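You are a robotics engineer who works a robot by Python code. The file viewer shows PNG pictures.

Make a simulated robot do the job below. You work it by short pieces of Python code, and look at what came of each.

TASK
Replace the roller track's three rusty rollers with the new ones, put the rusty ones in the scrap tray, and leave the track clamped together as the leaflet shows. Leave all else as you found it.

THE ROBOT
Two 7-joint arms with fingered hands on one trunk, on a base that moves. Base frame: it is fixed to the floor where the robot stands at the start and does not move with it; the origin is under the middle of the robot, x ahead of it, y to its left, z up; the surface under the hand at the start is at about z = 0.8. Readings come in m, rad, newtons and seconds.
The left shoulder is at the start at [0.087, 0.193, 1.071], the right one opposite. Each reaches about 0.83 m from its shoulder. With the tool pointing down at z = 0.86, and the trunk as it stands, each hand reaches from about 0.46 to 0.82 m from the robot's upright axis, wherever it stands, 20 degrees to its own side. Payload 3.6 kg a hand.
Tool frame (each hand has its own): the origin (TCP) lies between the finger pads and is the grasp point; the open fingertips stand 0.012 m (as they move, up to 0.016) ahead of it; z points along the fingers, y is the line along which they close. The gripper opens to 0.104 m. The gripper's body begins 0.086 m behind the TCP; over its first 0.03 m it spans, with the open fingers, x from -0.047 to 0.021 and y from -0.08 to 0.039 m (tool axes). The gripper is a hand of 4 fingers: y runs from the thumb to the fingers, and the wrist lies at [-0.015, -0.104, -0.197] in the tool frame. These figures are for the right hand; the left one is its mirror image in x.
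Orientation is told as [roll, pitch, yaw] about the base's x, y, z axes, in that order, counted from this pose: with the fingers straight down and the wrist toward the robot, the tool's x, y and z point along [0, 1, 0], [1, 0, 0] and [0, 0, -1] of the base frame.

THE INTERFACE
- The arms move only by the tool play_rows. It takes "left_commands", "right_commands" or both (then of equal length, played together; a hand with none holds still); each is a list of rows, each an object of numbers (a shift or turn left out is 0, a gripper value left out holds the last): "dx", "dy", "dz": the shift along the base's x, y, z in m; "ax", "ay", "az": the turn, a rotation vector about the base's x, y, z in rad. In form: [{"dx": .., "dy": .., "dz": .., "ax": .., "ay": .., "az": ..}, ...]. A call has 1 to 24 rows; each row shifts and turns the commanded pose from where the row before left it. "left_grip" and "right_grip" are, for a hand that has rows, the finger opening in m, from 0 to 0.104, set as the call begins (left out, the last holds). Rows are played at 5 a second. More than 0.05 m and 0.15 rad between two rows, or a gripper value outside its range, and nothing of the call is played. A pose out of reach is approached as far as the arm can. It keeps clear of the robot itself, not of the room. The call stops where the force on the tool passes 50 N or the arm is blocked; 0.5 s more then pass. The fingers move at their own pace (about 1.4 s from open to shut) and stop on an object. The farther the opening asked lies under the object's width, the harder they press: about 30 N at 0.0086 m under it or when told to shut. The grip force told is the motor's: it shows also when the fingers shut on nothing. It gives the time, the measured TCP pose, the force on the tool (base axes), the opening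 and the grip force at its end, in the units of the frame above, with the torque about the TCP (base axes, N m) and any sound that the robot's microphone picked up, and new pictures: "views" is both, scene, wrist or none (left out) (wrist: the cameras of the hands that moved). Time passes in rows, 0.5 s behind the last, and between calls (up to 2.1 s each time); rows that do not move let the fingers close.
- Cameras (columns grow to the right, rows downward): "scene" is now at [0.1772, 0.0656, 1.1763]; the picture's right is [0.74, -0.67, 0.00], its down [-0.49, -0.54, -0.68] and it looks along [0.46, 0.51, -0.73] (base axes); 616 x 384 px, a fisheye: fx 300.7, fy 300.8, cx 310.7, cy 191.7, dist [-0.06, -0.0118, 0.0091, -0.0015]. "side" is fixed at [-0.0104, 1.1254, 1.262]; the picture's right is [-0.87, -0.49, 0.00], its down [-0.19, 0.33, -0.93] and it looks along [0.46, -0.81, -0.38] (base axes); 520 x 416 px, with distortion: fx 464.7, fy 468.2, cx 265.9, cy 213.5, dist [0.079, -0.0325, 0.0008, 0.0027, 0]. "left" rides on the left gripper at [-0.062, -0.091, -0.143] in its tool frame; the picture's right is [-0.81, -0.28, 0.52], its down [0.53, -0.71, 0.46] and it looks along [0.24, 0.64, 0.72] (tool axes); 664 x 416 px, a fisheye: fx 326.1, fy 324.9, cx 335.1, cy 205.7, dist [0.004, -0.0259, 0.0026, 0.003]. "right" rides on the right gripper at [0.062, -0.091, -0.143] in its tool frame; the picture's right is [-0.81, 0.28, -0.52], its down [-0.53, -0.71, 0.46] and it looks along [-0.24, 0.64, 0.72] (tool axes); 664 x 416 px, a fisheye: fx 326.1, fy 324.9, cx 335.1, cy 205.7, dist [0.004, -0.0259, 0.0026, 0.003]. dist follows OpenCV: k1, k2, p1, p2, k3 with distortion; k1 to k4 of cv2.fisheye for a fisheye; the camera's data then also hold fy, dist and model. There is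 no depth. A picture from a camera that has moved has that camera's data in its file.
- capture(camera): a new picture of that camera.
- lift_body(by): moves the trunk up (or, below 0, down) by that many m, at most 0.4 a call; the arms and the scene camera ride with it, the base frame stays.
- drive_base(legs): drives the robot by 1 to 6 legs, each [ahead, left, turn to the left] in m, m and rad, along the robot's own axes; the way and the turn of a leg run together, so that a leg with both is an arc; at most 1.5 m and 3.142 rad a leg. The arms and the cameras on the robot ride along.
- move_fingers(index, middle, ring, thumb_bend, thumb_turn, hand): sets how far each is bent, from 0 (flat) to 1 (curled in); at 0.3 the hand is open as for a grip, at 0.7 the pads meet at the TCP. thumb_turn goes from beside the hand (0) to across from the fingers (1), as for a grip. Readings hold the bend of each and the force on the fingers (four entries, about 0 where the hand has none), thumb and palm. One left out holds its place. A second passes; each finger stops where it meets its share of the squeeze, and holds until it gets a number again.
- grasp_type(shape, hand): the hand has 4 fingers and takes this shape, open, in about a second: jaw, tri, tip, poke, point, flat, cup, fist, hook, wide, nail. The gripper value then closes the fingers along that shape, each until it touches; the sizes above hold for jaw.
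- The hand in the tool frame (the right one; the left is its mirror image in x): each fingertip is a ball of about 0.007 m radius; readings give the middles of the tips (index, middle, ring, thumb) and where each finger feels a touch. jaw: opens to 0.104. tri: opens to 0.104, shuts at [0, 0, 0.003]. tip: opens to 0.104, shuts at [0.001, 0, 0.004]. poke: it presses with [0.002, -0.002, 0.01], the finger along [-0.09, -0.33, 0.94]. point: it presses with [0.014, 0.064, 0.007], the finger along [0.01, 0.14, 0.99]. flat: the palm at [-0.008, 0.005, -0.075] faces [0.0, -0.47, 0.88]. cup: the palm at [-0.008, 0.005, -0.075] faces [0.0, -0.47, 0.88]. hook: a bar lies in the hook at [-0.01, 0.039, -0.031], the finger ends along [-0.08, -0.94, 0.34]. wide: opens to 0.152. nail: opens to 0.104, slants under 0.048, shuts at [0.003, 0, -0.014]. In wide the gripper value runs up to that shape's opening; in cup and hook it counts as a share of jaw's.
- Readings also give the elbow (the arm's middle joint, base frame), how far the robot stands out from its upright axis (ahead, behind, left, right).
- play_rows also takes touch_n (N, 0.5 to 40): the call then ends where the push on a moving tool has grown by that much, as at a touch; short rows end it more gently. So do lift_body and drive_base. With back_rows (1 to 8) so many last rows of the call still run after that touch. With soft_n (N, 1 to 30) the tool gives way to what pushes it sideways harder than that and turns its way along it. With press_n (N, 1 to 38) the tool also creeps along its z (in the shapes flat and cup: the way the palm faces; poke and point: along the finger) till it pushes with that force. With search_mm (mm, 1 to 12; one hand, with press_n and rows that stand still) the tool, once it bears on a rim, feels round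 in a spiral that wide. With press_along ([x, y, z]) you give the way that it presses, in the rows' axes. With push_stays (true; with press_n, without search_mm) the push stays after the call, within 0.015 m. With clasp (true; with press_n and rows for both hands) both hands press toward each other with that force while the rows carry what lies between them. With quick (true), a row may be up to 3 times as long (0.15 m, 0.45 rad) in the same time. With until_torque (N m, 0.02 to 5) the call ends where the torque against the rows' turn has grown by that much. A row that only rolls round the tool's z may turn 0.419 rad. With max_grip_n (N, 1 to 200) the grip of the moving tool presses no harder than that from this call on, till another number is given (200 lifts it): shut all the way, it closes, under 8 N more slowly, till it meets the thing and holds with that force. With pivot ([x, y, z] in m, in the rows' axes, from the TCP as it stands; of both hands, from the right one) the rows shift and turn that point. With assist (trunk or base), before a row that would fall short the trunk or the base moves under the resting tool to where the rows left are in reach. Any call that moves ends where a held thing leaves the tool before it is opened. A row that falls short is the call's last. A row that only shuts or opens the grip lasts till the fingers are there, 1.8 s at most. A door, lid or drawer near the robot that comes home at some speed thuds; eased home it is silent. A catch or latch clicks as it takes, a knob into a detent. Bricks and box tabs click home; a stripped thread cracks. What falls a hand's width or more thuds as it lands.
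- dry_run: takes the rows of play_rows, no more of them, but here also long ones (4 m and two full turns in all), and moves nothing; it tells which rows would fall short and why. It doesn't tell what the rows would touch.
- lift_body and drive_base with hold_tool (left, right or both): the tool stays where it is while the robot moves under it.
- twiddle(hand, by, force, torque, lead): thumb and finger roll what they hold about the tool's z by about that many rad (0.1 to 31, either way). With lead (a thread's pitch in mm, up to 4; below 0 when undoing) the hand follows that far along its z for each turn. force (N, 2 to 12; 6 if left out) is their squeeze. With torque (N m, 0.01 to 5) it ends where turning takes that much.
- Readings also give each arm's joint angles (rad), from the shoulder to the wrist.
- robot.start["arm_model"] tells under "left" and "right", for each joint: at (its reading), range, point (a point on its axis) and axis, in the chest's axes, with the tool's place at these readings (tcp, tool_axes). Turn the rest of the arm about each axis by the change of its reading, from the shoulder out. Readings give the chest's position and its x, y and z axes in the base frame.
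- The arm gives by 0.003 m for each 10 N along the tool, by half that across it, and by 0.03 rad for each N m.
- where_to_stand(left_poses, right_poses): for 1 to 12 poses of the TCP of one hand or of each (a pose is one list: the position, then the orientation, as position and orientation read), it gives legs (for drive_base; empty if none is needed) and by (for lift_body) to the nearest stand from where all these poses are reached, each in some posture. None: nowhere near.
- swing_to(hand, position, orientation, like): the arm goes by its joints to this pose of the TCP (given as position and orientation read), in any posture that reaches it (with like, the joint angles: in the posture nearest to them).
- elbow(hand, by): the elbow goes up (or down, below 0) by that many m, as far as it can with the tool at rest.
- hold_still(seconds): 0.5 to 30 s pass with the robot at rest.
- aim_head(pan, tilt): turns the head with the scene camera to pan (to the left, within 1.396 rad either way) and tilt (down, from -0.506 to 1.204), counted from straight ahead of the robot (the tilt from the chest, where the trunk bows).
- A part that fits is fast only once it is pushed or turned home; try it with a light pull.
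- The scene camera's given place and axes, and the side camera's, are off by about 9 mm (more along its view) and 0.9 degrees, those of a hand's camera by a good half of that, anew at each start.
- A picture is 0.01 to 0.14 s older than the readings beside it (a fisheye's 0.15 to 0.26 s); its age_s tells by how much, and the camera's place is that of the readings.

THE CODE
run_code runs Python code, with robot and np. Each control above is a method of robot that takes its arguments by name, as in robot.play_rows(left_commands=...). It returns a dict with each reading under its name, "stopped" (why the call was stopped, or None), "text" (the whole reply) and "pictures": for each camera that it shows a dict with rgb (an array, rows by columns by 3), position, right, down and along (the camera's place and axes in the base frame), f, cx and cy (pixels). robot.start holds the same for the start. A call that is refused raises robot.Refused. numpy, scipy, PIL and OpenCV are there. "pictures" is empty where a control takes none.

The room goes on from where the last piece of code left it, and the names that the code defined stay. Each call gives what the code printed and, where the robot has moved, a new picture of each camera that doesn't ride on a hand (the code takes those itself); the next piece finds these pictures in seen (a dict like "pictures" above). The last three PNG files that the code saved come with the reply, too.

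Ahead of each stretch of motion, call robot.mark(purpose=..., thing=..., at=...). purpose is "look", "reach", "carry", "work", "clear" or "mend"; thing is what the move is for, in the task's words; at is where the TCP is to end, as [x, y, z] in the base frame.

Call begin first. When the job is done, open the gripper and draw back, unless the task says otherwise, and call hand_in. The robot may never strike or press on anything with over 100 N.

Request:
begin()

```text
The code runs in /workdir/runs/start0.
clock: 0.0
left_position: [0.3652, 0.3857, 1.0289]
left_orientation: [-0.001, 0.0, 0.0]
left_force: [-0.3, 0.0, -0.8]
left_wrist_torque: [0.01, 0.02, 0.01]
left_gripper_width: 0.1034
left_grip_force: 0.1
left_shape: jaw
left_bend: [0.3, 0.3, 0.3, 0.3, 0.97]
left_finger forces: [0.0, 0.0, 0.0, 0.0, 0.1, 0.1]
left_fingertips: [[-0.0063, 0.0583, 0.0024], [0.0119, 0.0587, 0.0038], [0.0278, 0.0598, -0.0001], [0.0005, -0.058, 0.0019]]
left_joint angles: [0.375, 1.323, 1.045, 2.244, 1.545, -1.796, 0.466]
left_elbow: [0.0865, 0.5013, 1.0133]
right_position: [0.4205, 0.0175, 1.0682]
right_orientation: [0.0, 0.001, 0.001]
right_force: [0.1, 0.4, 0.1]
right_wrist_torque: [0.01, 0.02, 0.0]
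right_gripper_width: 0.1036
right_grip_force: 0.0
right_shape: jaw
right_bend: [0.3, 0.3, 0.3, 0.3, 0.97]
right_finger forces: [0.0, 0.0, 0.0, 0.0, 0.0, 0.0]
right_fingertips: [[0.006, 0.0587, 0.0034], [-0.0109, 0.0588, 0.0046], [-0.0286, 0.059, -0.0002], [-0.0001, -0.0583, 0.0022]]
right_joint angles: [2.512, 0.335, -1.203, 2.065, -1.709, 1.934, -1.491]
right_elbow: [0.368, -0.2707, 1.1829]
trunk travel left (down, up): [-0.3, 0.236]
robot x, y, heading: [0.0014, -0.004, -0.001]
stands out: [0.496, 0.284, 0.569, 0.334]
chest position: [0.0702, 0.0005, 1.0818]
chest axes: [[0.8266, 0.0, -0.5628], [0.0, 1.0, 0.0], [0.5628, 0.0, 0.8266]]
head pan, tilt: [0.836, 0.82]
at 0 s; pictures: scene, side
```

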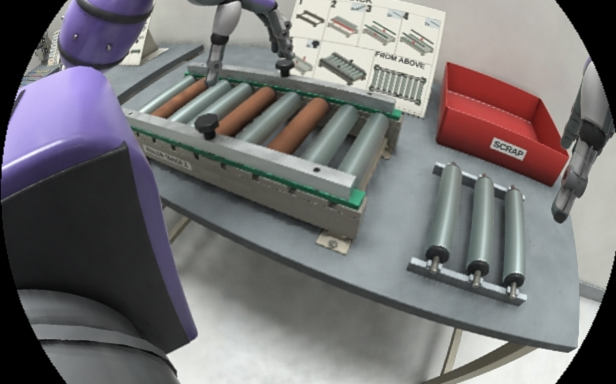

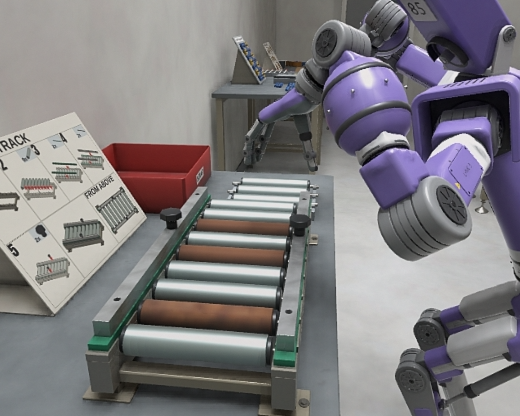

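```python
import cv2, os, json
from PIL import Image
print(robot.start.keys())
print(robot.start['text'])
print(robot.start['arm_model'])
P={}
for c in ['scene','side','left','right']:
    r=robot.capture(camera=c)
    p=r['pictures'][c]
    P[c]=p
    print(c,{k:(v if k!='rgb' else v.shape) for k,v in p.items()})
def save(p,name,s=2,crop=None):
    im=p['rgb'] if isinstance(p,dict) else p
    if crop: im=im[crop[1]:crop[3],crop[0]:crop[2]]
    im=cv2.resize(np.asarray(im),None,fx=s,fy=s,interpolation=cv2.INTER_CUBIC)
    Image.fromarray(im).save(name)
save(P['scene'],'scene.png',3);save(P['left'],'left.png');save(P['right'],'right.png')
```

```text
dict_keys(['stopped', 'text', 'clock', 'left_position', 'left_orientation', 'left_force', 'left_wrist_torque', 'left_gripper_width', 'left_grip_force', 'left_shape', 'left_bend', 'left_finger forces', 'left_fingertips', 'left_joint angles', 'left_elbow', 'right_position', 'right_orientation', 'right_force', 'right_wrist_torque', 'right_gripper_width', 'right_grip_force', 'right_shape', 'right_bend', 'right_finger forces', 'right_fingertips', 'right_joint angles', 'right_elbow', 'trunk travel left (down, up)', 'robot x, y, heading', 'stands out', 'chest position', 'chest axes', 'head pan, tilt', 'pictures', 'arm_model'])
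clock: 0.0
left_position: [0.3652, 0.3857, 1.0289]
left_orientation: [-0.001, 0.0, 0.0]
left_force: [-0.3, 0.0, -0.8]
left_wrist_torque: [0.01, 0.02, 0.01]
left_gripper_width: 0.1034
left_grip_force: 0.1
left_shape: jaw
left_bend: [0.3, 0.3, 0.3, 0.3, 0.97]
left_finger forces: [0.0, 0.0, 0.0, 0.0, 0.1, 0.1]
left_fingertips: [[-0.0063, 0.0583, 0.0024], [0.0119, 0.0587, 0.0038], [0.0278, 0.0598, -0.0001], [0.0005, -0.058, 0.0019]]
left_joint angles: [0.375, 1.323, 1.045, 2.244, 1.545, -1.796, 0.466]
left_elbow: [0.0865, 0.5013, 1.0133]
right_position: [0.4205, 0.0175, 1.0682]
right_orientation: [0.0, 0.001, 0.001]
right_force: [0.1, 0.4, 0.1]
right_wrist_torque: [0.01, 0.02, 0.0]
right_gripper_width: 0.1036
right_grip_force: 0.0
right_shape: jaw
right_bend: [0.3, 0.3, 0.3, 0.3, 0.97]
right_finger forces: [0.0, 0.0, 0.0, 0.0, 0.0, 0.0]
right_fingertips: [[0.006, 0.0587, 0.0034], [-0.0109, 0.0588, 0.0046], [-0.0286, 0.059, -0.0002], [-0.0001, -0.0583, 0.0022]]
right_joint angles: [2.512, 0.335, -1.203, 2.065, -1.709, 1.934, -1.491]
right_elbow: [0.368, -0.2707, 1.1829]
trunk travel left (down, up): [-0.3, 0.236]
robot x, y, heading: [0.0014, -0.004, -0.001]
stands out: [0.496, 0.284, 0.569, 0.334]
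chest position: [0.0702, 0.0005, 1.0818]
chest axes: [[0.8266, 0.0, -0.5628], [0.0, 1.0, 0.0], [0.5628, 0.0, 0.8266]]
head pan, tilt: [0.836, 0.82]
{'left': {'at': [0.37472, 1.32261, 1.04598, 2.24484, 1.54549, -1.79629, 0.4667], 'range': [[-1.15192, 2.96706], [-0.40143, 2.56563], [-2.56563, 2.56563], [0.03491, 2.51327], [-2.86234, 2.86234], [-2.00713, 2.00713], [-3.00197, 3.00197]], 'point': [[0.02, 0.1246, 0.0], [0.02, 0.1926, 0.0], [0.0284, 0.2833, -0.0214], [0.0527, 0.5012, -0.0432], [0.0639, 0.4867, 0.0517], [0.0773, 0.4008, 0.2271], [0.1294, 0.4008, 0.2094]], 'axis': [[0.0, -1.0, 0.0], [0.9306, 0.0, 0.366], [-0.0899, -0.9693, 0.2287], [0.9831, -0.1231, -0.1352], [-0.0683, 0.4389, -0.8959], [-0.1447, -0.8929, -0.4264], [-0.9469, -0.0001, 0.3216]], 'slides': [False, False, False, False, False, False, False], 'tcp': [0.2746, 0.3858, 0.1228], 'tool_axes': [[0.0, 1.0, 0.0004], [0.8267, -0.0002, 0.5627], [0.5627, 0.0003, -0.8267]]}, 'right': {'at': [2.51188, 0.33563, -1.20236, 2.0649, -1.70833, 1.93417, -1.49086], 'range': [[-1.15192, 2.96706], [-0.40143, 2.56563], [-2.56563, 2.56563], [0.03491, 2.51327], [-2.86234, 2.86234], [-2.00713, 2.00713], [-3.00197, 3.00197]], 'point': [[0.02, -0.1246, 0.0], [0.02, -0.1926, 0.0], [0.0721, -0.2234, 0.0714], [0.1903, -0.2697, 0.2515], [0.1698, -0.1801, 0.2815], [0.0992, 0.0024, 0.29], [0.1513, 0.0024, 0.2723]], 'axis': [[0.0, -1.0, 0.0], [0.8081, 0.0, -0.589], [0.5561, -0.3293, 0.7631], [-0.8238, -0.3401, 0.4536], [-0.3607, 0.9317, 0.0435], [-0.3203, -0.0799, -0.9439], [0.9469, 0.0001, -0.3214]], 'slides': [False, False, False, False, False, False, False], 'tcp': [0.2965, 0.0174, 0.1857], 'tool_axes': [[-0.0001, 1.0, -0.0001], [0.8266, 0.0001, 0.5629], [0.5629, 0.0, -0.8266]]}}
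scene {'position': array([0.1772, 0.0656, 1.1763]), 'right': array([ 0.7422, -0.6702,  0.    ]), 'down': array([-0.4902, -0.5428, -0.682 ]), 'along': array([ 0.457 ,  0.5061, -0.7314]), 'f': 300.7, 'cx': 310.7, 'cy': 191.7, 'fy': 300.8, 'dist': array([-0.06  , -0.0118,  0.0091, -0.0015]), 'model': 'fisheye', 'age_s': 0.182, 'rgb': (384, 616, 3)}
side {'position': array([-0.0104,  1.1254,  1.262 ]), 'right': array([-0.8702, -0.4927,  0.    ]), 'down': array([-0.186 ,  0.3284, -0.926 ]), 'along': array([ 0.4563, -0.8058, -0.3774]), 'f': 464.7, 'cx': 265.9, 'cy': 213.5, 'fy': 468.2, 'dist': array([ 0.079 , -0.0325,  0.0008,  0.0027,  0.    ]), 'model': 'radial', 'age_s': 0.086, 'rgb': (416, 520, 3)}
left {'position': array([0.2756, 0.3251, 1.1734]), 'right': array([-0.2745, -0.81  , -0.5182]), 'down': array([-0.7137,  0.5328, -0.4547]), 'along': array([ 0.6444,  0.245 , -0.7243]), 'f': 326.1, 'cx': 335.1, 'cy': 205.7, 'fy': 324.9, 'dist': array([ 0.004 , -0.0259,  0.0026,  0.003 ]), 'model': 'fisheye', 'age_s': 0.233, 'rgb': (416, 664, 3)}
right {'position': array([0.3289, 0.081 , 1.2117]), 'right': array([ 0.2755, -0.81  ,  0.5177]), 'down': array([-0.7129, -0.5334, -0.4552]), 'along': array([ 0.6449, -0.2437, -0.7244]), 'f': 326.1, 'cx': 335.1, 'cy': 205.7, 'fy': 324.9, 'dist': array([ 0.004 , -0.0259,  0.0026,  0.003 ]), 'model': 'fisheye', 'age_s': 0.226, 'rgb': (416, 664, 3)}
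at 0 s; pictures: scene.png, left.png, right.png
```

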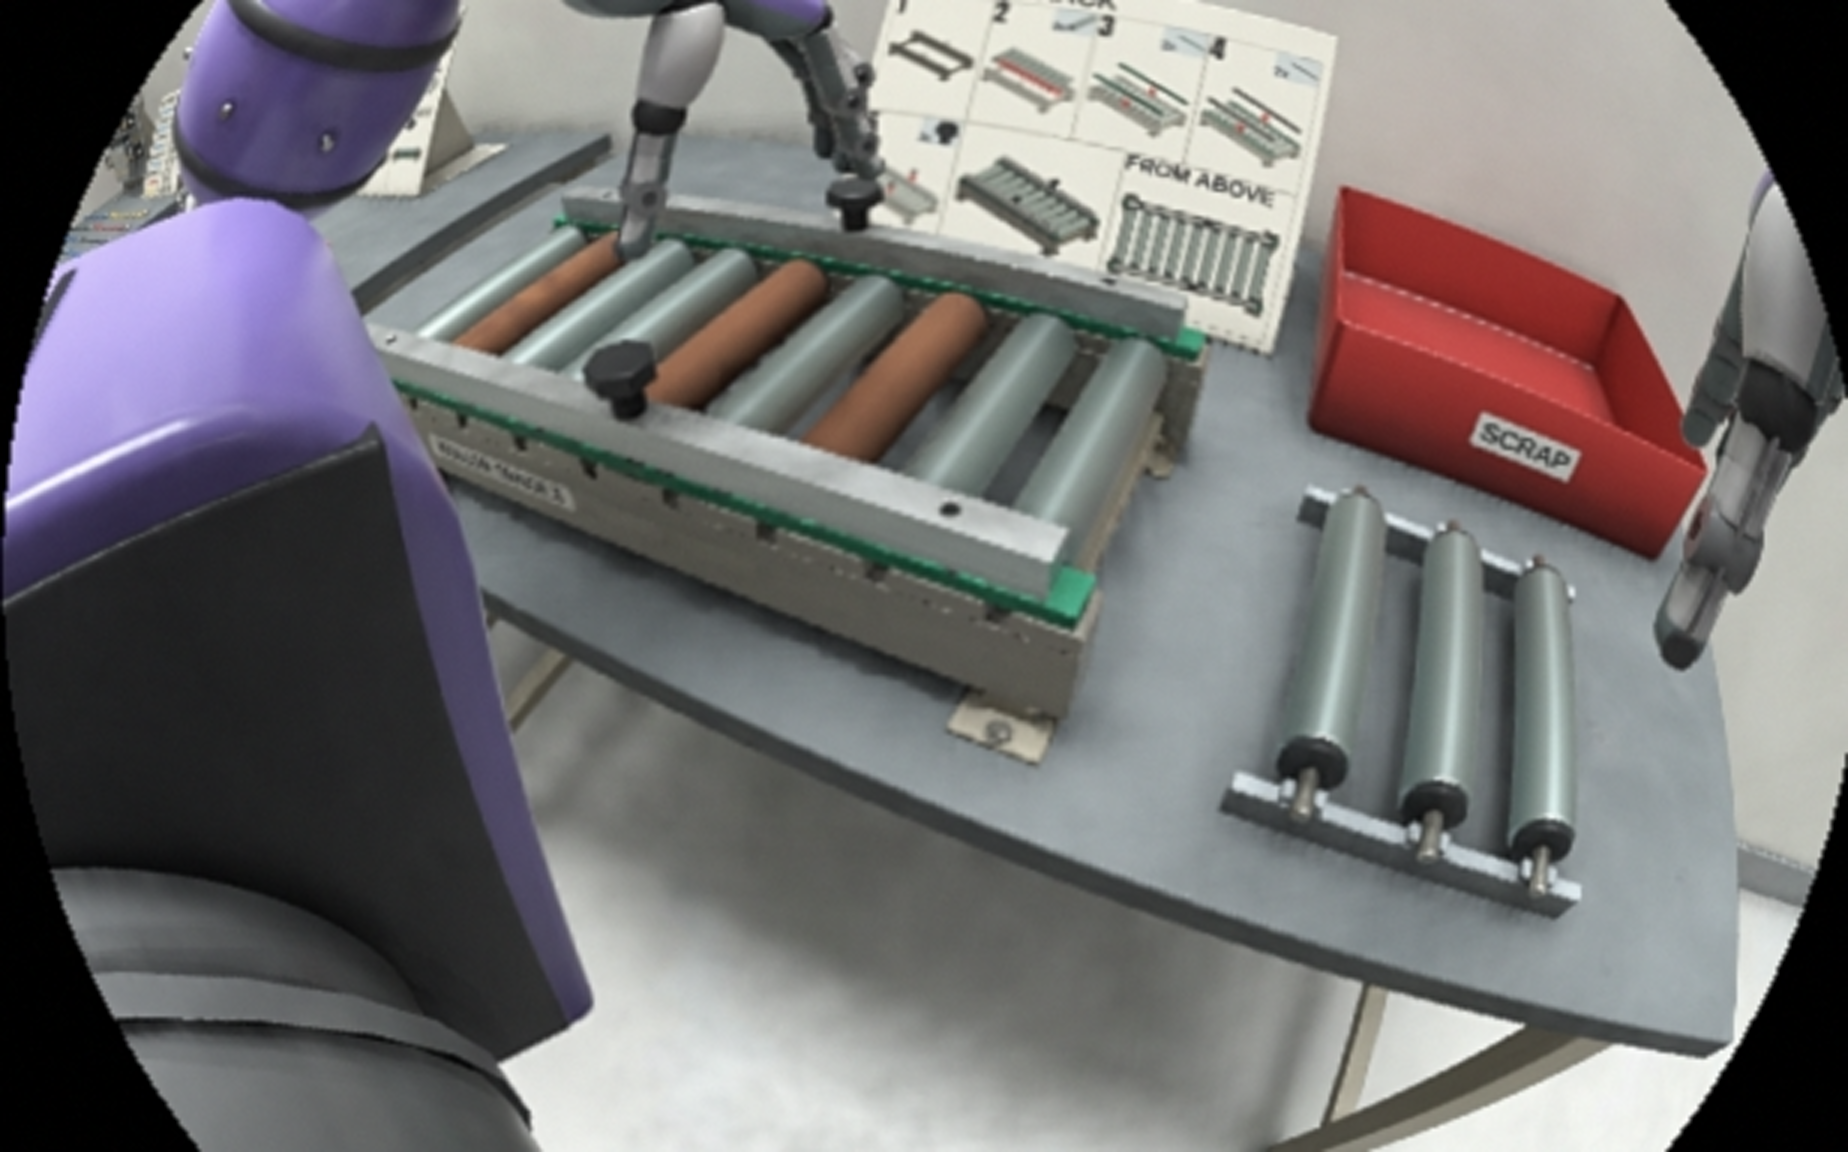

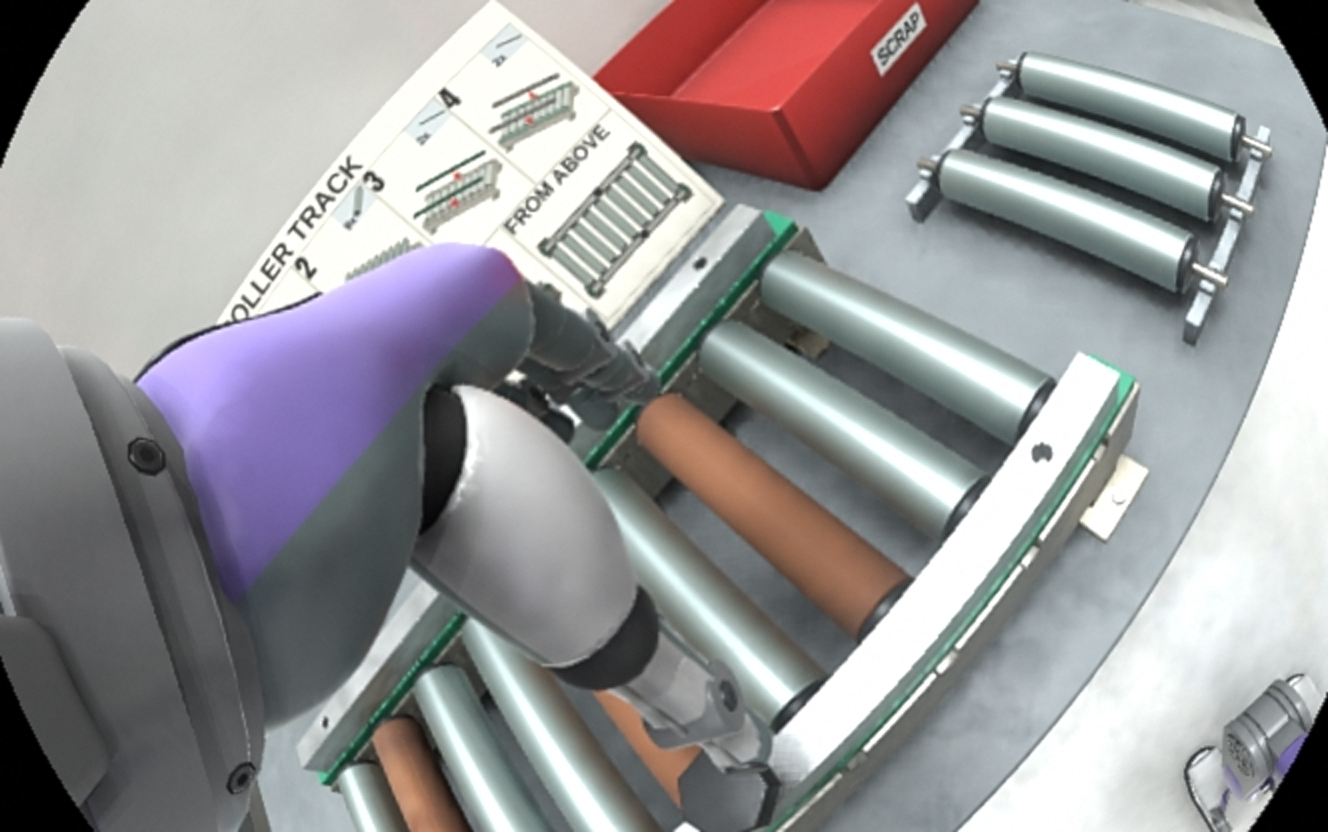

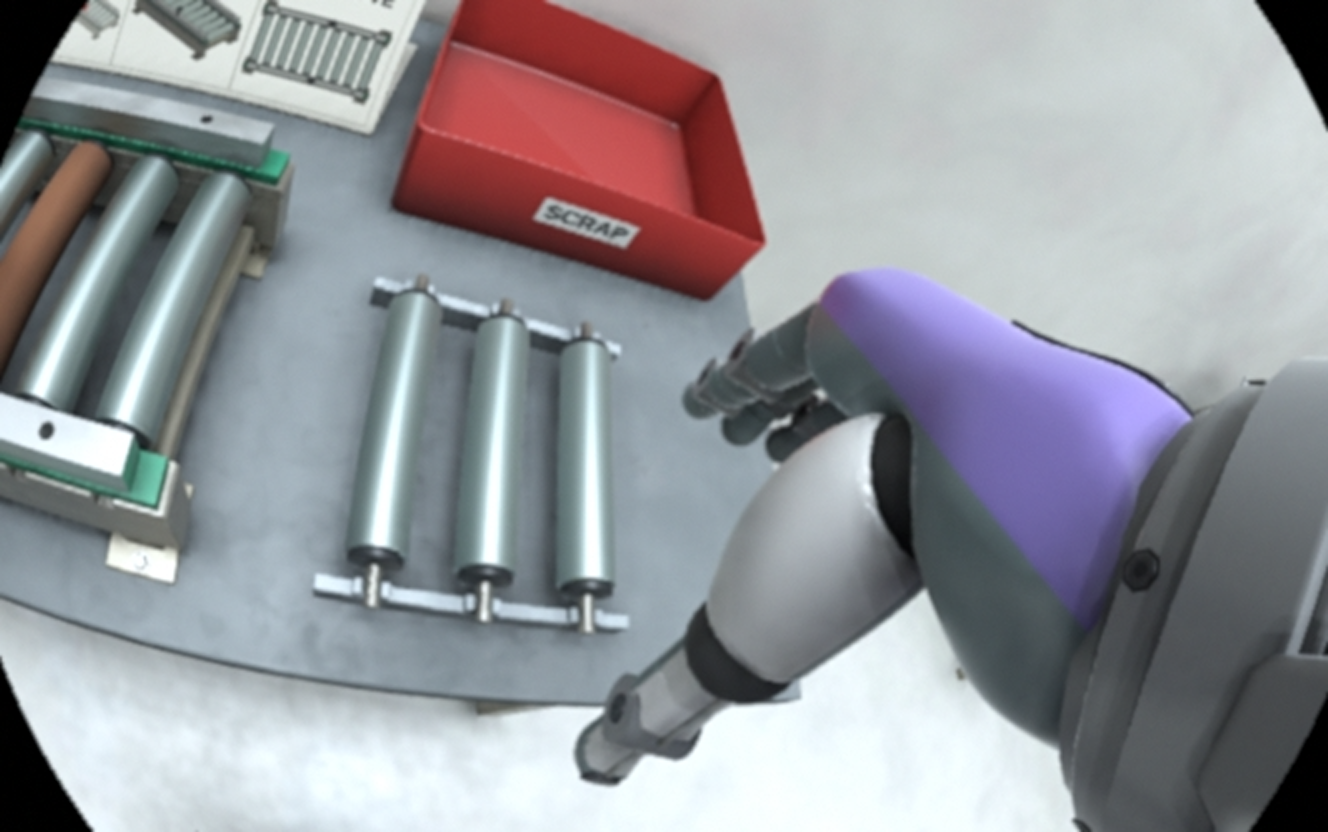

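```python
def avg(c,n=6):
    ims=[]
    for i in range(n):
        p=robot.capture(camera=c)['pictures'][c]; ims.append(p['rgb'].astype(np.float32))
    p=dict(p); p['rgb']=np.clip(np.mean(ims,0),0,255).astype(np.uint8); return p
for c in P: P[c]=avg(c)
save(P['side'],'side.png',3)
save(P['scene'],'a.png',8,(280,0,460,130))
save(P['left'],'b.png',6,(100,0,380,180))
```

```text
at 0 s; pictures: side.png, a.png, b.png
```

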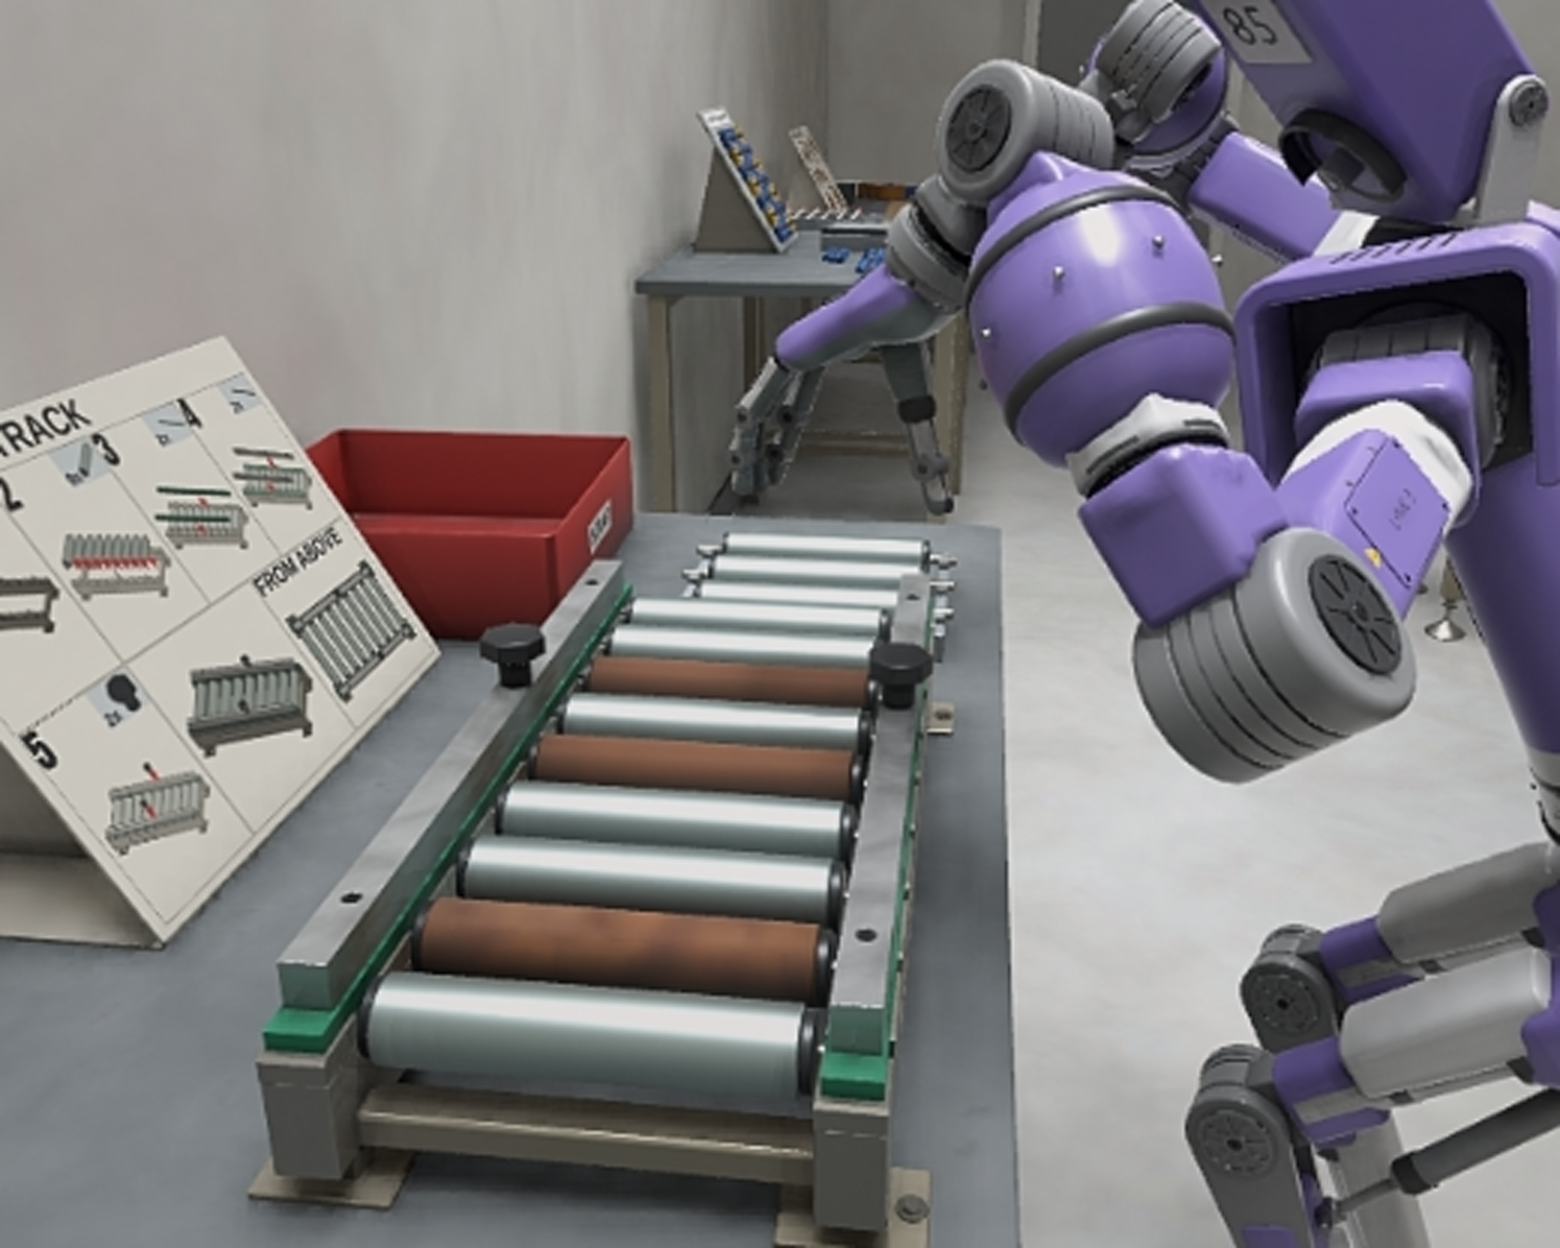

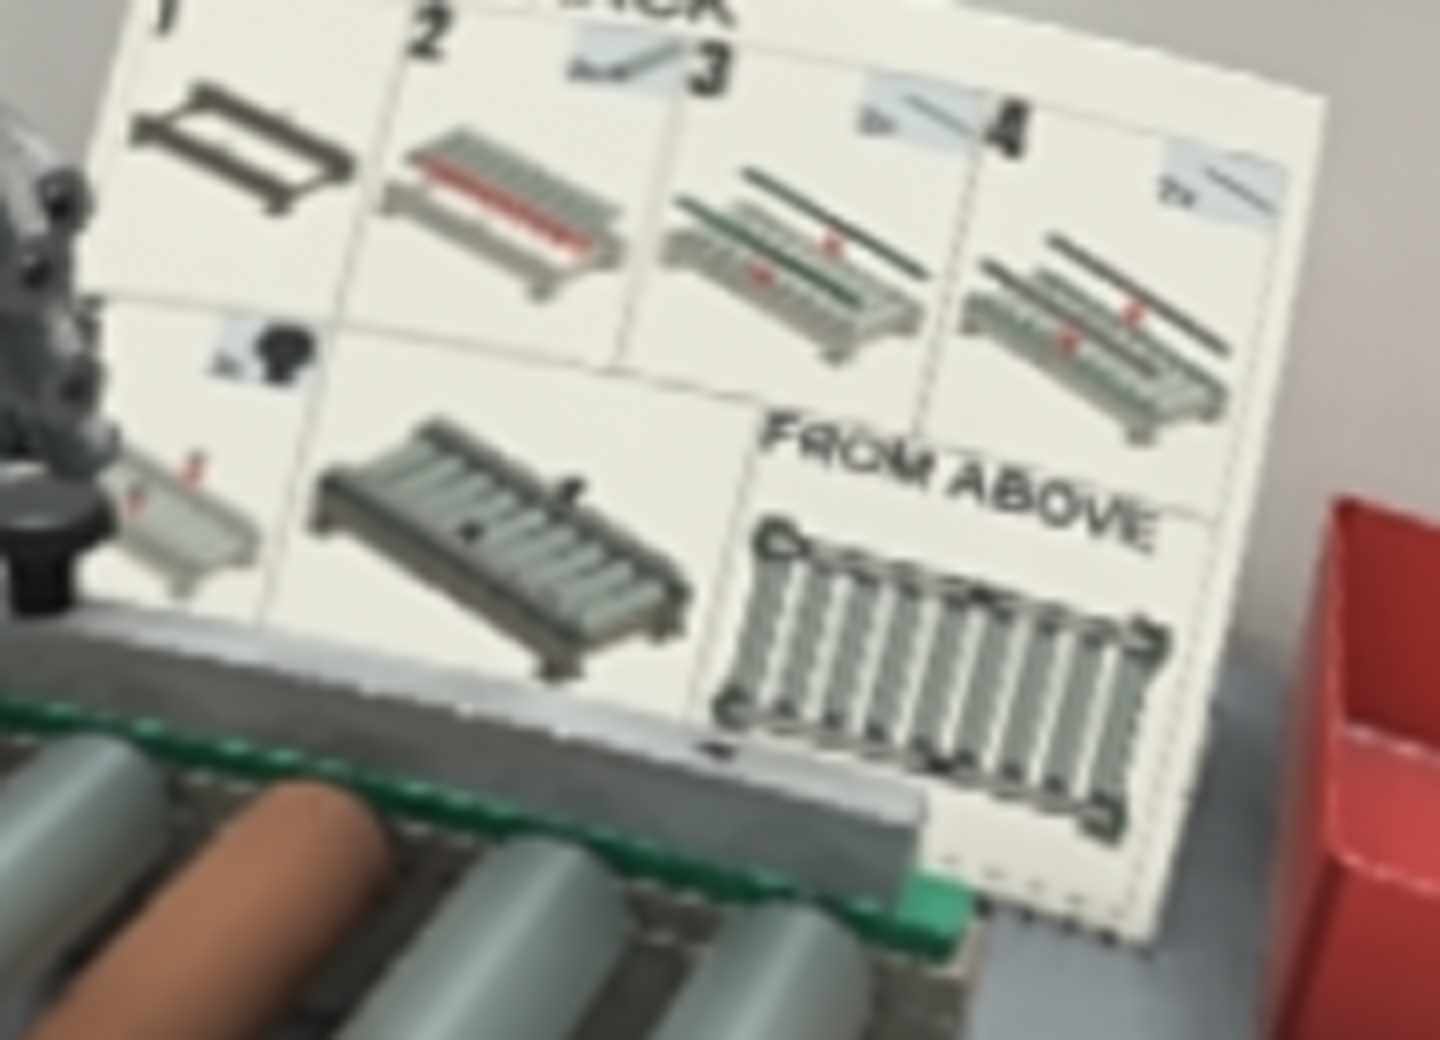

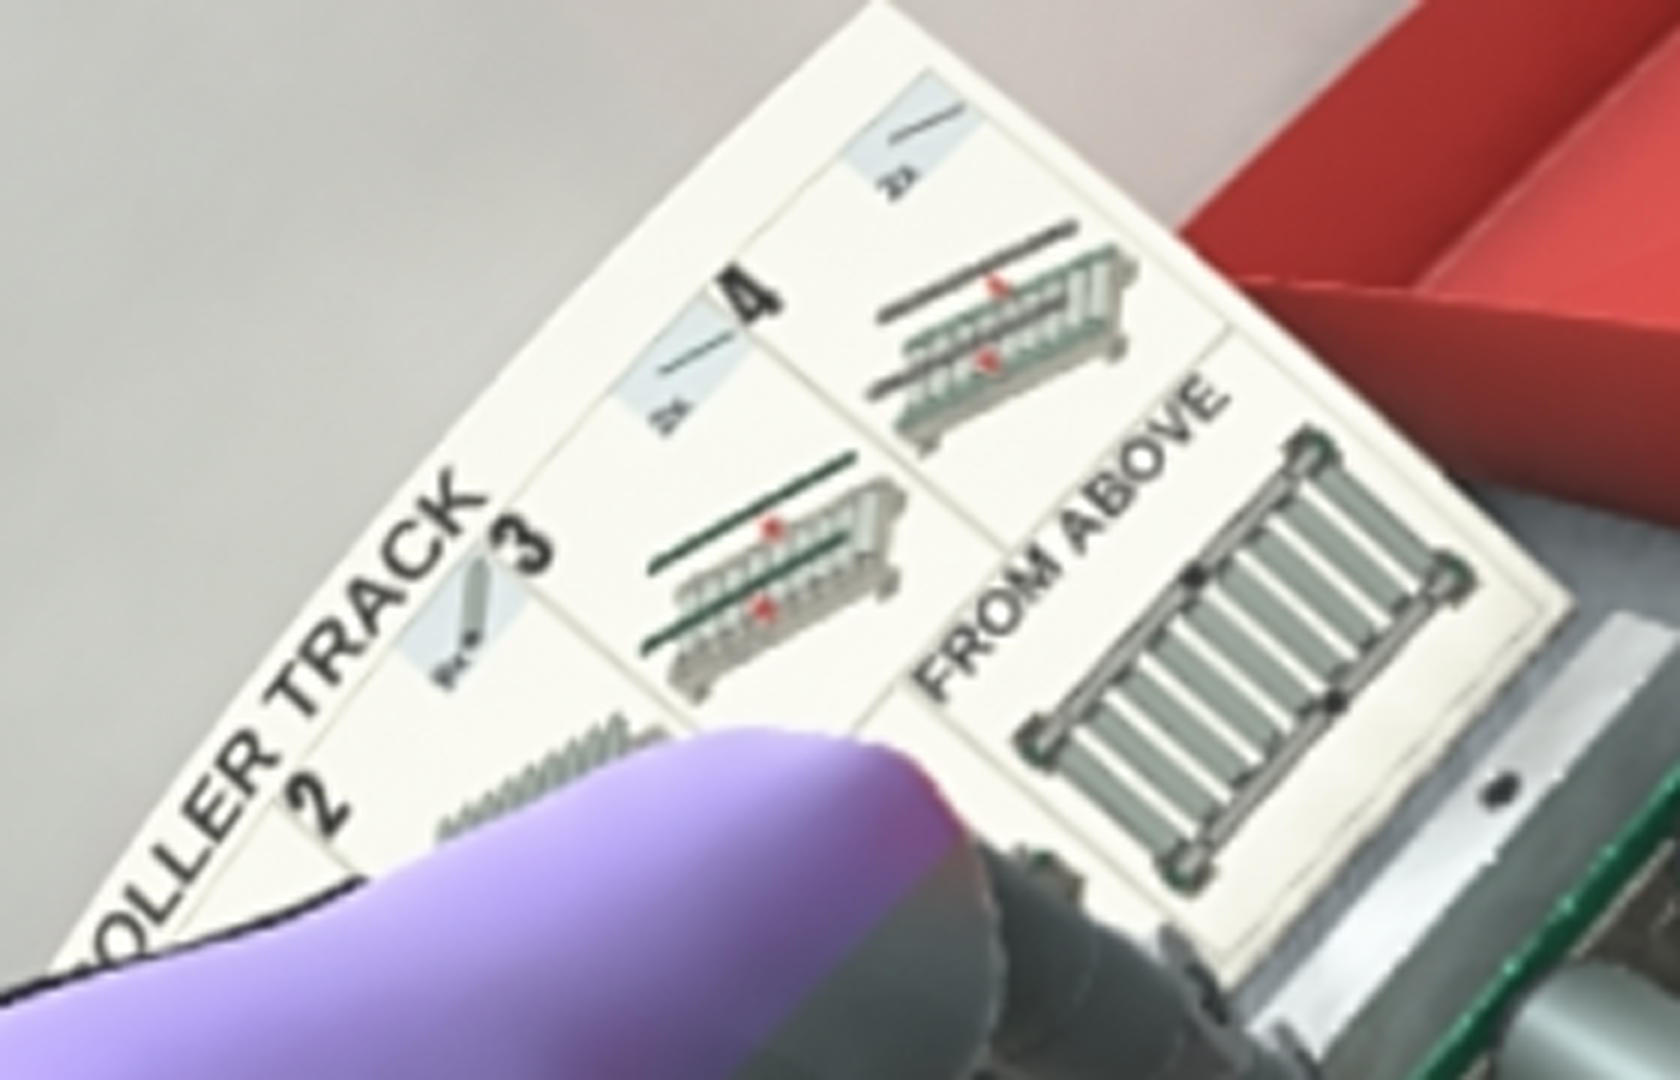

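```python
from scipy.spatial.transform import Rotation as Rot
from scipy.optimize import least_squares
np.set_printoptions(precision=4,suppress=True,linewidth=160)
def K(p): return np.array([[p['f'],0,p['cx']],[0,p.get('fy',p['f']),p['cy']],[0,0,1.]])
def Rm(p):
    R=np.array([p['right'],p['down'],p['along']],float)
    u,s,vt=np.linalg.svd(R); return u@vt
def ray(p,uv):
    uv=np.array(uv,float).reshape(-1,1,2)
    if p['model']=='fisheye':
        x=(uv[:,0,0]-p['cx'])/p['f']; y=(uv[:,0,1]-p['cy'])/p['fy']
        td=np.hypot(x,y); t=td.copy(); k=p['dist']
        for i in range(30):
            f=t*(1+k[0]*t**2+k[1]*t**4+k[2]*t**6+k[3]*t**8)-td
            df=1+3*k[0]*t**2+5*k[1]*t**4+7*k[2]*t**6+9*k[3]*t**8
            t=t-f/df
        s=np.sin(t)/np.maximum(td,1e-9)
        d=np.stack([x*s,y*s,np.cos(t)],1)
    else:
        n=cv2.undistortPoints(uv,K(p),np.array(p['dist'],float)).reshape(-1,2)
        d=np.c_[n,np.ones(len(n))]; d/=np.linalg.norm(d,axis=1)[:,None]
    d=d@Rm(p)
    return d[0] if len(d)==1 else d
def proj(p,X):
    X=np.array(X,float); one=X.ndim==1; X=X.reshape(-1,3)
    c=(X-p['position'])@Rm(p).T
    if p['model']=='fisheye':
        r=np.hypot(c[:,0],c[:,1]); t=np.arctan2(r,c[:,2]); k=p['dist']
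        td=t*(1+k[0]*t**2+k[1]*t**4+k[2]*t**6+k[3]*t**8)
        s=td/np.maximum(r,1e-12)
        uv=np.stack([p['f']*c[:,0]*s+p['cx'],p['fy']*c[:,1]*s+p['cy']],1)
    else:
        uv=cv2.projectPoints(c,np.zeros(3),np.zeros(3),K(p),np.array(p['dist'],float))[0].reshape(-1,2)
    return uv[0] if one else uv
def onz(p,uv,z):
    d=ray(p,uv); o=np.array(p['position'])
    if d.ndim==1: return o+d*(z-o[2])/d[2]
    return o+d*((z-o[2])/d[:,2])[:,None]
def tri(obs):
    A=np.zeros((3,3));b=np.zeros(3)
    for p,uv in obs:
        d=ray(p,uv); M=np.eye(3)-np.outer(d,d); A+=M; b+=M@p['position']
    X=np.linalg.solve(A,b)
    return X,[np.round(proj(p,X)-uv,1).tolist() for p,uv in obs]
def u(x,y,s,c=(0,0)): return np.array([(x+.5)/s-.5+c[0],(y+.5)/s-.5+c[1]])
S,D,L,Rr=P['scene'],P['side'],P['left'],P['right']
pts={
'near hole R':[(S,u(950,509,3)),(D,u(912,597,3)),(L,u(1042,452,2)),(Rr,u(46,430,2))],
'far hole R':[(S,u(1108,281,3)),(D,u(592,581,3)),(L,u(700,263,2)),(Rr,u(207,118,2))],
'near hole L':[(S,u(390,340,3)),(D,u(866,935,3))],
'far hole L':[(S,u(607,196,3)),(D,u(351,898,3)),(L,u(325,722,2))],
'near knob':[(S,u(620,362,3)),(D,u(901,657,3))],
'far knob':[(S,u(855,187,3)),(D,u(512,637,3))],
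'foot bolt':[(S,u(997,731,3)),(D,u(942,714,3)),(L,u(1119,497,2)),(Rr,u(141,561,2))],
'new1 near':[(S,u(1302,815,3)),(L,u(1225,280,2)),(Rr,u(372,603,2))],
'new2 near':[(S,u(1427,856,3)),(L,u(1251,209,2)),(Rr,u(484,619,2))],
'new3 near':[(S,u(1538,892,3)),(L,u(1270,152,2)),(Rr,u(587,629,2))],
'new1 far':[(S,u(1361,490,3)),(L,u(921,165,2)),(Rr,u(423,279,2))],
'tray NL top':[(S,u(1337,322,3)),(D,u(552,535,3)),(L,u(779,110,2)),(Rr,u(420,125,2))],
'tray NR top':[(S,u(1705,465,3)),(D,u(628,438,3)),(Rr,u(765,241,2))],
'tray FL top':[(S,u(1342,188,3)),(L,u(592,78,2))],
'tray FR top':[(S,u(1620,295,3)),(D,u(338,430,3)),(Rr,u(716,76,2))],
'tray NL bot':[(S,u(1312,425,3)),(L,u(820,190,2)),(Rr,u(394,207,2))],
'leaf BR':[(S,u(1272,352,3)),(D,u(440,655,3)),(L,u(724,201,2)),(Rr,u(372,133,2))],
'leaf TR':[(S,u(1337,37,3)),(D,u(222,337,3)),(L,u(493,0,2))],
}
for k,v in pts.items(): print(k,*tri(v))
```

```text
near hole R [0.375  0.2692 0.913 ] [[2.4, 0.7], [2.6, 0.9], [-0.5, 1.3], [-0.4, -6.2]]
far hole R [0.594  0.3596 0.9135] [[1.5, -0.0], [1.5, 1.3], [0.8, 2.4], [0.8, -4.4]]
near hole L [0.2144 0.6643 0.9157] [[0.9, -1.1], [2.0, 1.3]]
far hole L [0.4336 0.751  0.9146] [[1.0, -1.1], [0.5, 0.9], [0.5, 1.6]]
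near knob [0.3066 0.4408 0.9443] [[0.8, -1.2], [0.9, 0.8]]
far knob [0.5255 0.5296 0.9449] [[0.2, -0.5], [0.3, 0.6]]
foot bolt [0.3668 0.2222 0.8038] [[2.9, -0.2], [2.9, 1.0], [-0.5, 0.4], [-1.2, -4.5]]
new1 near [0.4209 0.0804 0.8297] [[1.5, -0.4], [1.1, 1.9], [-0.5, -1.3]]
new2 near [0.447  0.0166 0.8305] [[1.3, -0.6], [1.0, 1.8], [-0.4, -1.1]]
new3 near [ 0.4734 -0.0482  0.8295] [[0.5, -0.7], [0.5, 1.1], [0.3, -0.2]]
new1 far [0.6495 0.1761 0.829 ] [[0.3, 0.5], [1.9, 1.4], [0.1, -2.9]]
tray NL top [0.7204 0.2485 0.8969] [[1.9, -0.5], [1.7, 1.3], [-0.9, 2.5], [0.9, -2.9]]
tray NR top [ 0.8617 -0.0506  0.8988] [[-0.0, 0.5], [0.6, 0.8], [0.8, -1.9]]
tray FL top [0.9479 0.3569 0.92  ] [[0.9, -2.2], [1.9, 2.7]]
tray FR top [1.1475 0.0796 0.8949] [[-0.2, -0.1], [1.0, 2.1], [1.7, -2.1]]
tray NL bot [0.7188 0.2468 0.8051] [[0.3, 0.4], [1.8, 1.4], [0.2, -2.7]]
leaf BR [0.7894 0.3239 0.8025] [[0.4, -0.1], [1.1, 0.9], [0.7, 1.7], [1.3, -2.8]]
leaf TR [0.9297 0.3803 1.0643] [[0.7, -0.7], [0.3, 0.0], [0.1, 1.5]]
at 0 s; pictures: none, as the robot has not moved
```

```python
def adj(p,d):
    q=dict(p); R=Rm(p)@Rot.from_rotvec(d[3:]).as_matrix().T
    q['position']=np.array(p['position'])+d[:3]; q['right'],q['down'],q['along']=R; return q
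cams=[S,D,L,Rr]; sig=[(0.006,0.010),(0.006,0.010),(0.003,0.006),(0.003,0.006)]
names=[k for k in pts if k!='tray FL top']
X0=np.array([tri(pts[k])[0] for k in names])
def res(v):
    cs=[adj(c,v[6*i:6*i+6]) for i,c in enumerate(cams)]
    X=v[24:].reshape(-1,3); r=[]
    for k,x in zip(names,X):
        for p,uv in pts[k]:
            i=[j for j,c in enumerate(cams) if c is p][0]
            r+=list((proj(cs[i],x)-uv)/0.6)
    for i in range(4): r+=list(v[6*i:6*i+3]/sig[i][0])+list(v[6*i+3:6*i+6]/sig[i][1])
    hz=[X[names.index(k)][2] for k in ['near hole R','far hole R','near hole L','far hole L']]
    r+=list((np.array(hz)-np.mean(hz))/0.0003)
    hz=[X[names.index(k)][2] for k in ['new1 near','new2 near','new3 near','new1 far']]
    r+=list((np.array(hz)-np.mean(hz))/0.001)
    return np.array(r)
sol=least_squares(res,np.r_[np.zeros(24),X0.ravel()],loss='soft_l1')
print(sol.x[:24].reshape(4,6),np.std(sol.fun))
XB=dict(zip(names,sol.x[24:].reshape(-1,3)))
S1,D1,L1,R1=[adj(c,sol.x[6*i:6*i+6]) for i,c in enumerate(cams)]
v=(XB['near hole L']-XB['near hole R']+XB['far hole L']-XB['far hole R'])
TH=np.arctan2(v[1],v[0])-np.pi/2; print(np.degrees(TH))
def RT(th): return np.array([[np.cos(th),-np.sin(th),0],[np.sin(th),np.cos(th),0],[0,0,1]])
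def W(x): return np.array(x,float)@RT(TH).T
def T(x): return np.array(x,float)@RT(TH)
for k in names: print(k,XB[k],T(XB[k]))
def ortho(p,z,ar,br,res=0.001,grid=0.05):
    a=np.arange(ar[1],ar[0],-res); b=np.arange(br[1],br[0],-res)
    A,B=np.meshgrid(a,b,indexing='ij')
    X=W(np.stack([A.ravel(),B.ravel(),np.full(A.size,z)],1))
    uv=proj(p,X); bad=((X-p['position'])@p['along'])<0.02
    uv[bad]=-10
    im=cv2.remap(p['rgb'],uv[:,0].reshape(A.shape).astype(np.float32),uv[:,1].reshape(A.shape).astype(np.float32),cv2.INTER_CUBIC)
    im=np.ascontiguousarray(im)
    if grid:
        ov=im.copy()
        for x in np.arange(np.ceil(ar[0]/grid),ar[1]/grid)*grid:
            y=int(round((ar[1]-x)/res)); cv2.line(ov,(0,y),(im.shape[1],y),(255,255,0),1); cv2.putText(im,'%.3f'%x,(0,y-2),0,0.4,(0,0,255),1);cv2.putText(ov,'%.3f'%x,(0,y-2),0,0.4,(0,0,255),1)
        for x in np.arange(np.ceil(br[0]/grid),br[1]/grid)*grid:
            y=int(round((br[1]-x)/res)); cv2.line(ov,(y,0),(y,im.shape[0]),(255,255,0),1); cv2.putText(im,'%.3f'%x,(y+2,12),0,0.4,(0,0,255),1);cv2.putText(ov,'%.3f'%x,(y+2,12),0,0.4,(0,0,255),1)
        im=cv2.addWeighted(im,0.7,ov,0.3,0)
    return im
for n,p in zip('abc',[S1,D1,L1]): save(ortho(p,0.8,(0.25,1.2),(-0.5,1.1),0.001,0.1),n+'.png',1)
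```

```text
[[ 0.0027 -0.0016 -0.0038  0.0034 -0.003   0.0012]
 [-0.0017  0.0002  0.0046  0.0018  0.0051 -0.0046]
 [-0.0004 -0.0015 -0.0035  0.0019  0.0015  0.0022]
 [ 0.0002  0.002   0.0031  0.0041 -0.0016 -0.0043]] 0.5150442310173692
22.155096681451237
near hole R [0.3729 0.2685 0.9149] [0.4466 0.108  0.9149]
far hole R [0.5912 0.3579 0.9149] [0.6825 0.1085 0.9149]
near hole L [0.2144 0.6584 0.9149] [0.4469 0.529  0.9149]
far hole L [0.4325 0.7468 0.9148] [0.6822 0.5286 0.9148]
near knob [0.3054 0.4337 0.9445] [0.4464 0.2865 0.9445]
far knob [0.5237 0.5241 0.9449] [0.6827 0.2879 0.9449]
foot bolt [0.3648 0.2224 0.8057] [0.4218 0.0684 0.8057]
new1 near [0.4217 0.0819 0.8287] [ 0.4214 -0.0832  0.8287]
new2 near [0.448  0.0178 0.8287] [ 0.4216 -0.1525  0.8287]
new3 near [ 0.474  -0.0467  0.8283] [ 0.4214 -0.222   0.8283]
new1 far [0.6504 0.177  0.8283] [ 0.6692 -0.0813  0.8283]
tray NL top [0.716  0.2471 0.8988] [ 0.7564 -0.0411  0.8988]
tray NR top [ 0.8518 -0.0483  0.9031] [ 0.7707 -0.366   0.9031]
tray FR top [1.1372 0.0796 0.8977] [ 1.0832 -0.3551  0.8977]
tray NL bot [0.721  0.2479 0.8036] [ 0.7613 -0.0423  0.8036]
leaf BR [0.7847 0.3229 0.805 ] [0.8486 0.0032 0.805 ]
leaf TR [0.9229 0.3779 1.0631] [0.9973 0.002  1.0631]
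at 0 s; pictures: a.png, b.png, c.png
```

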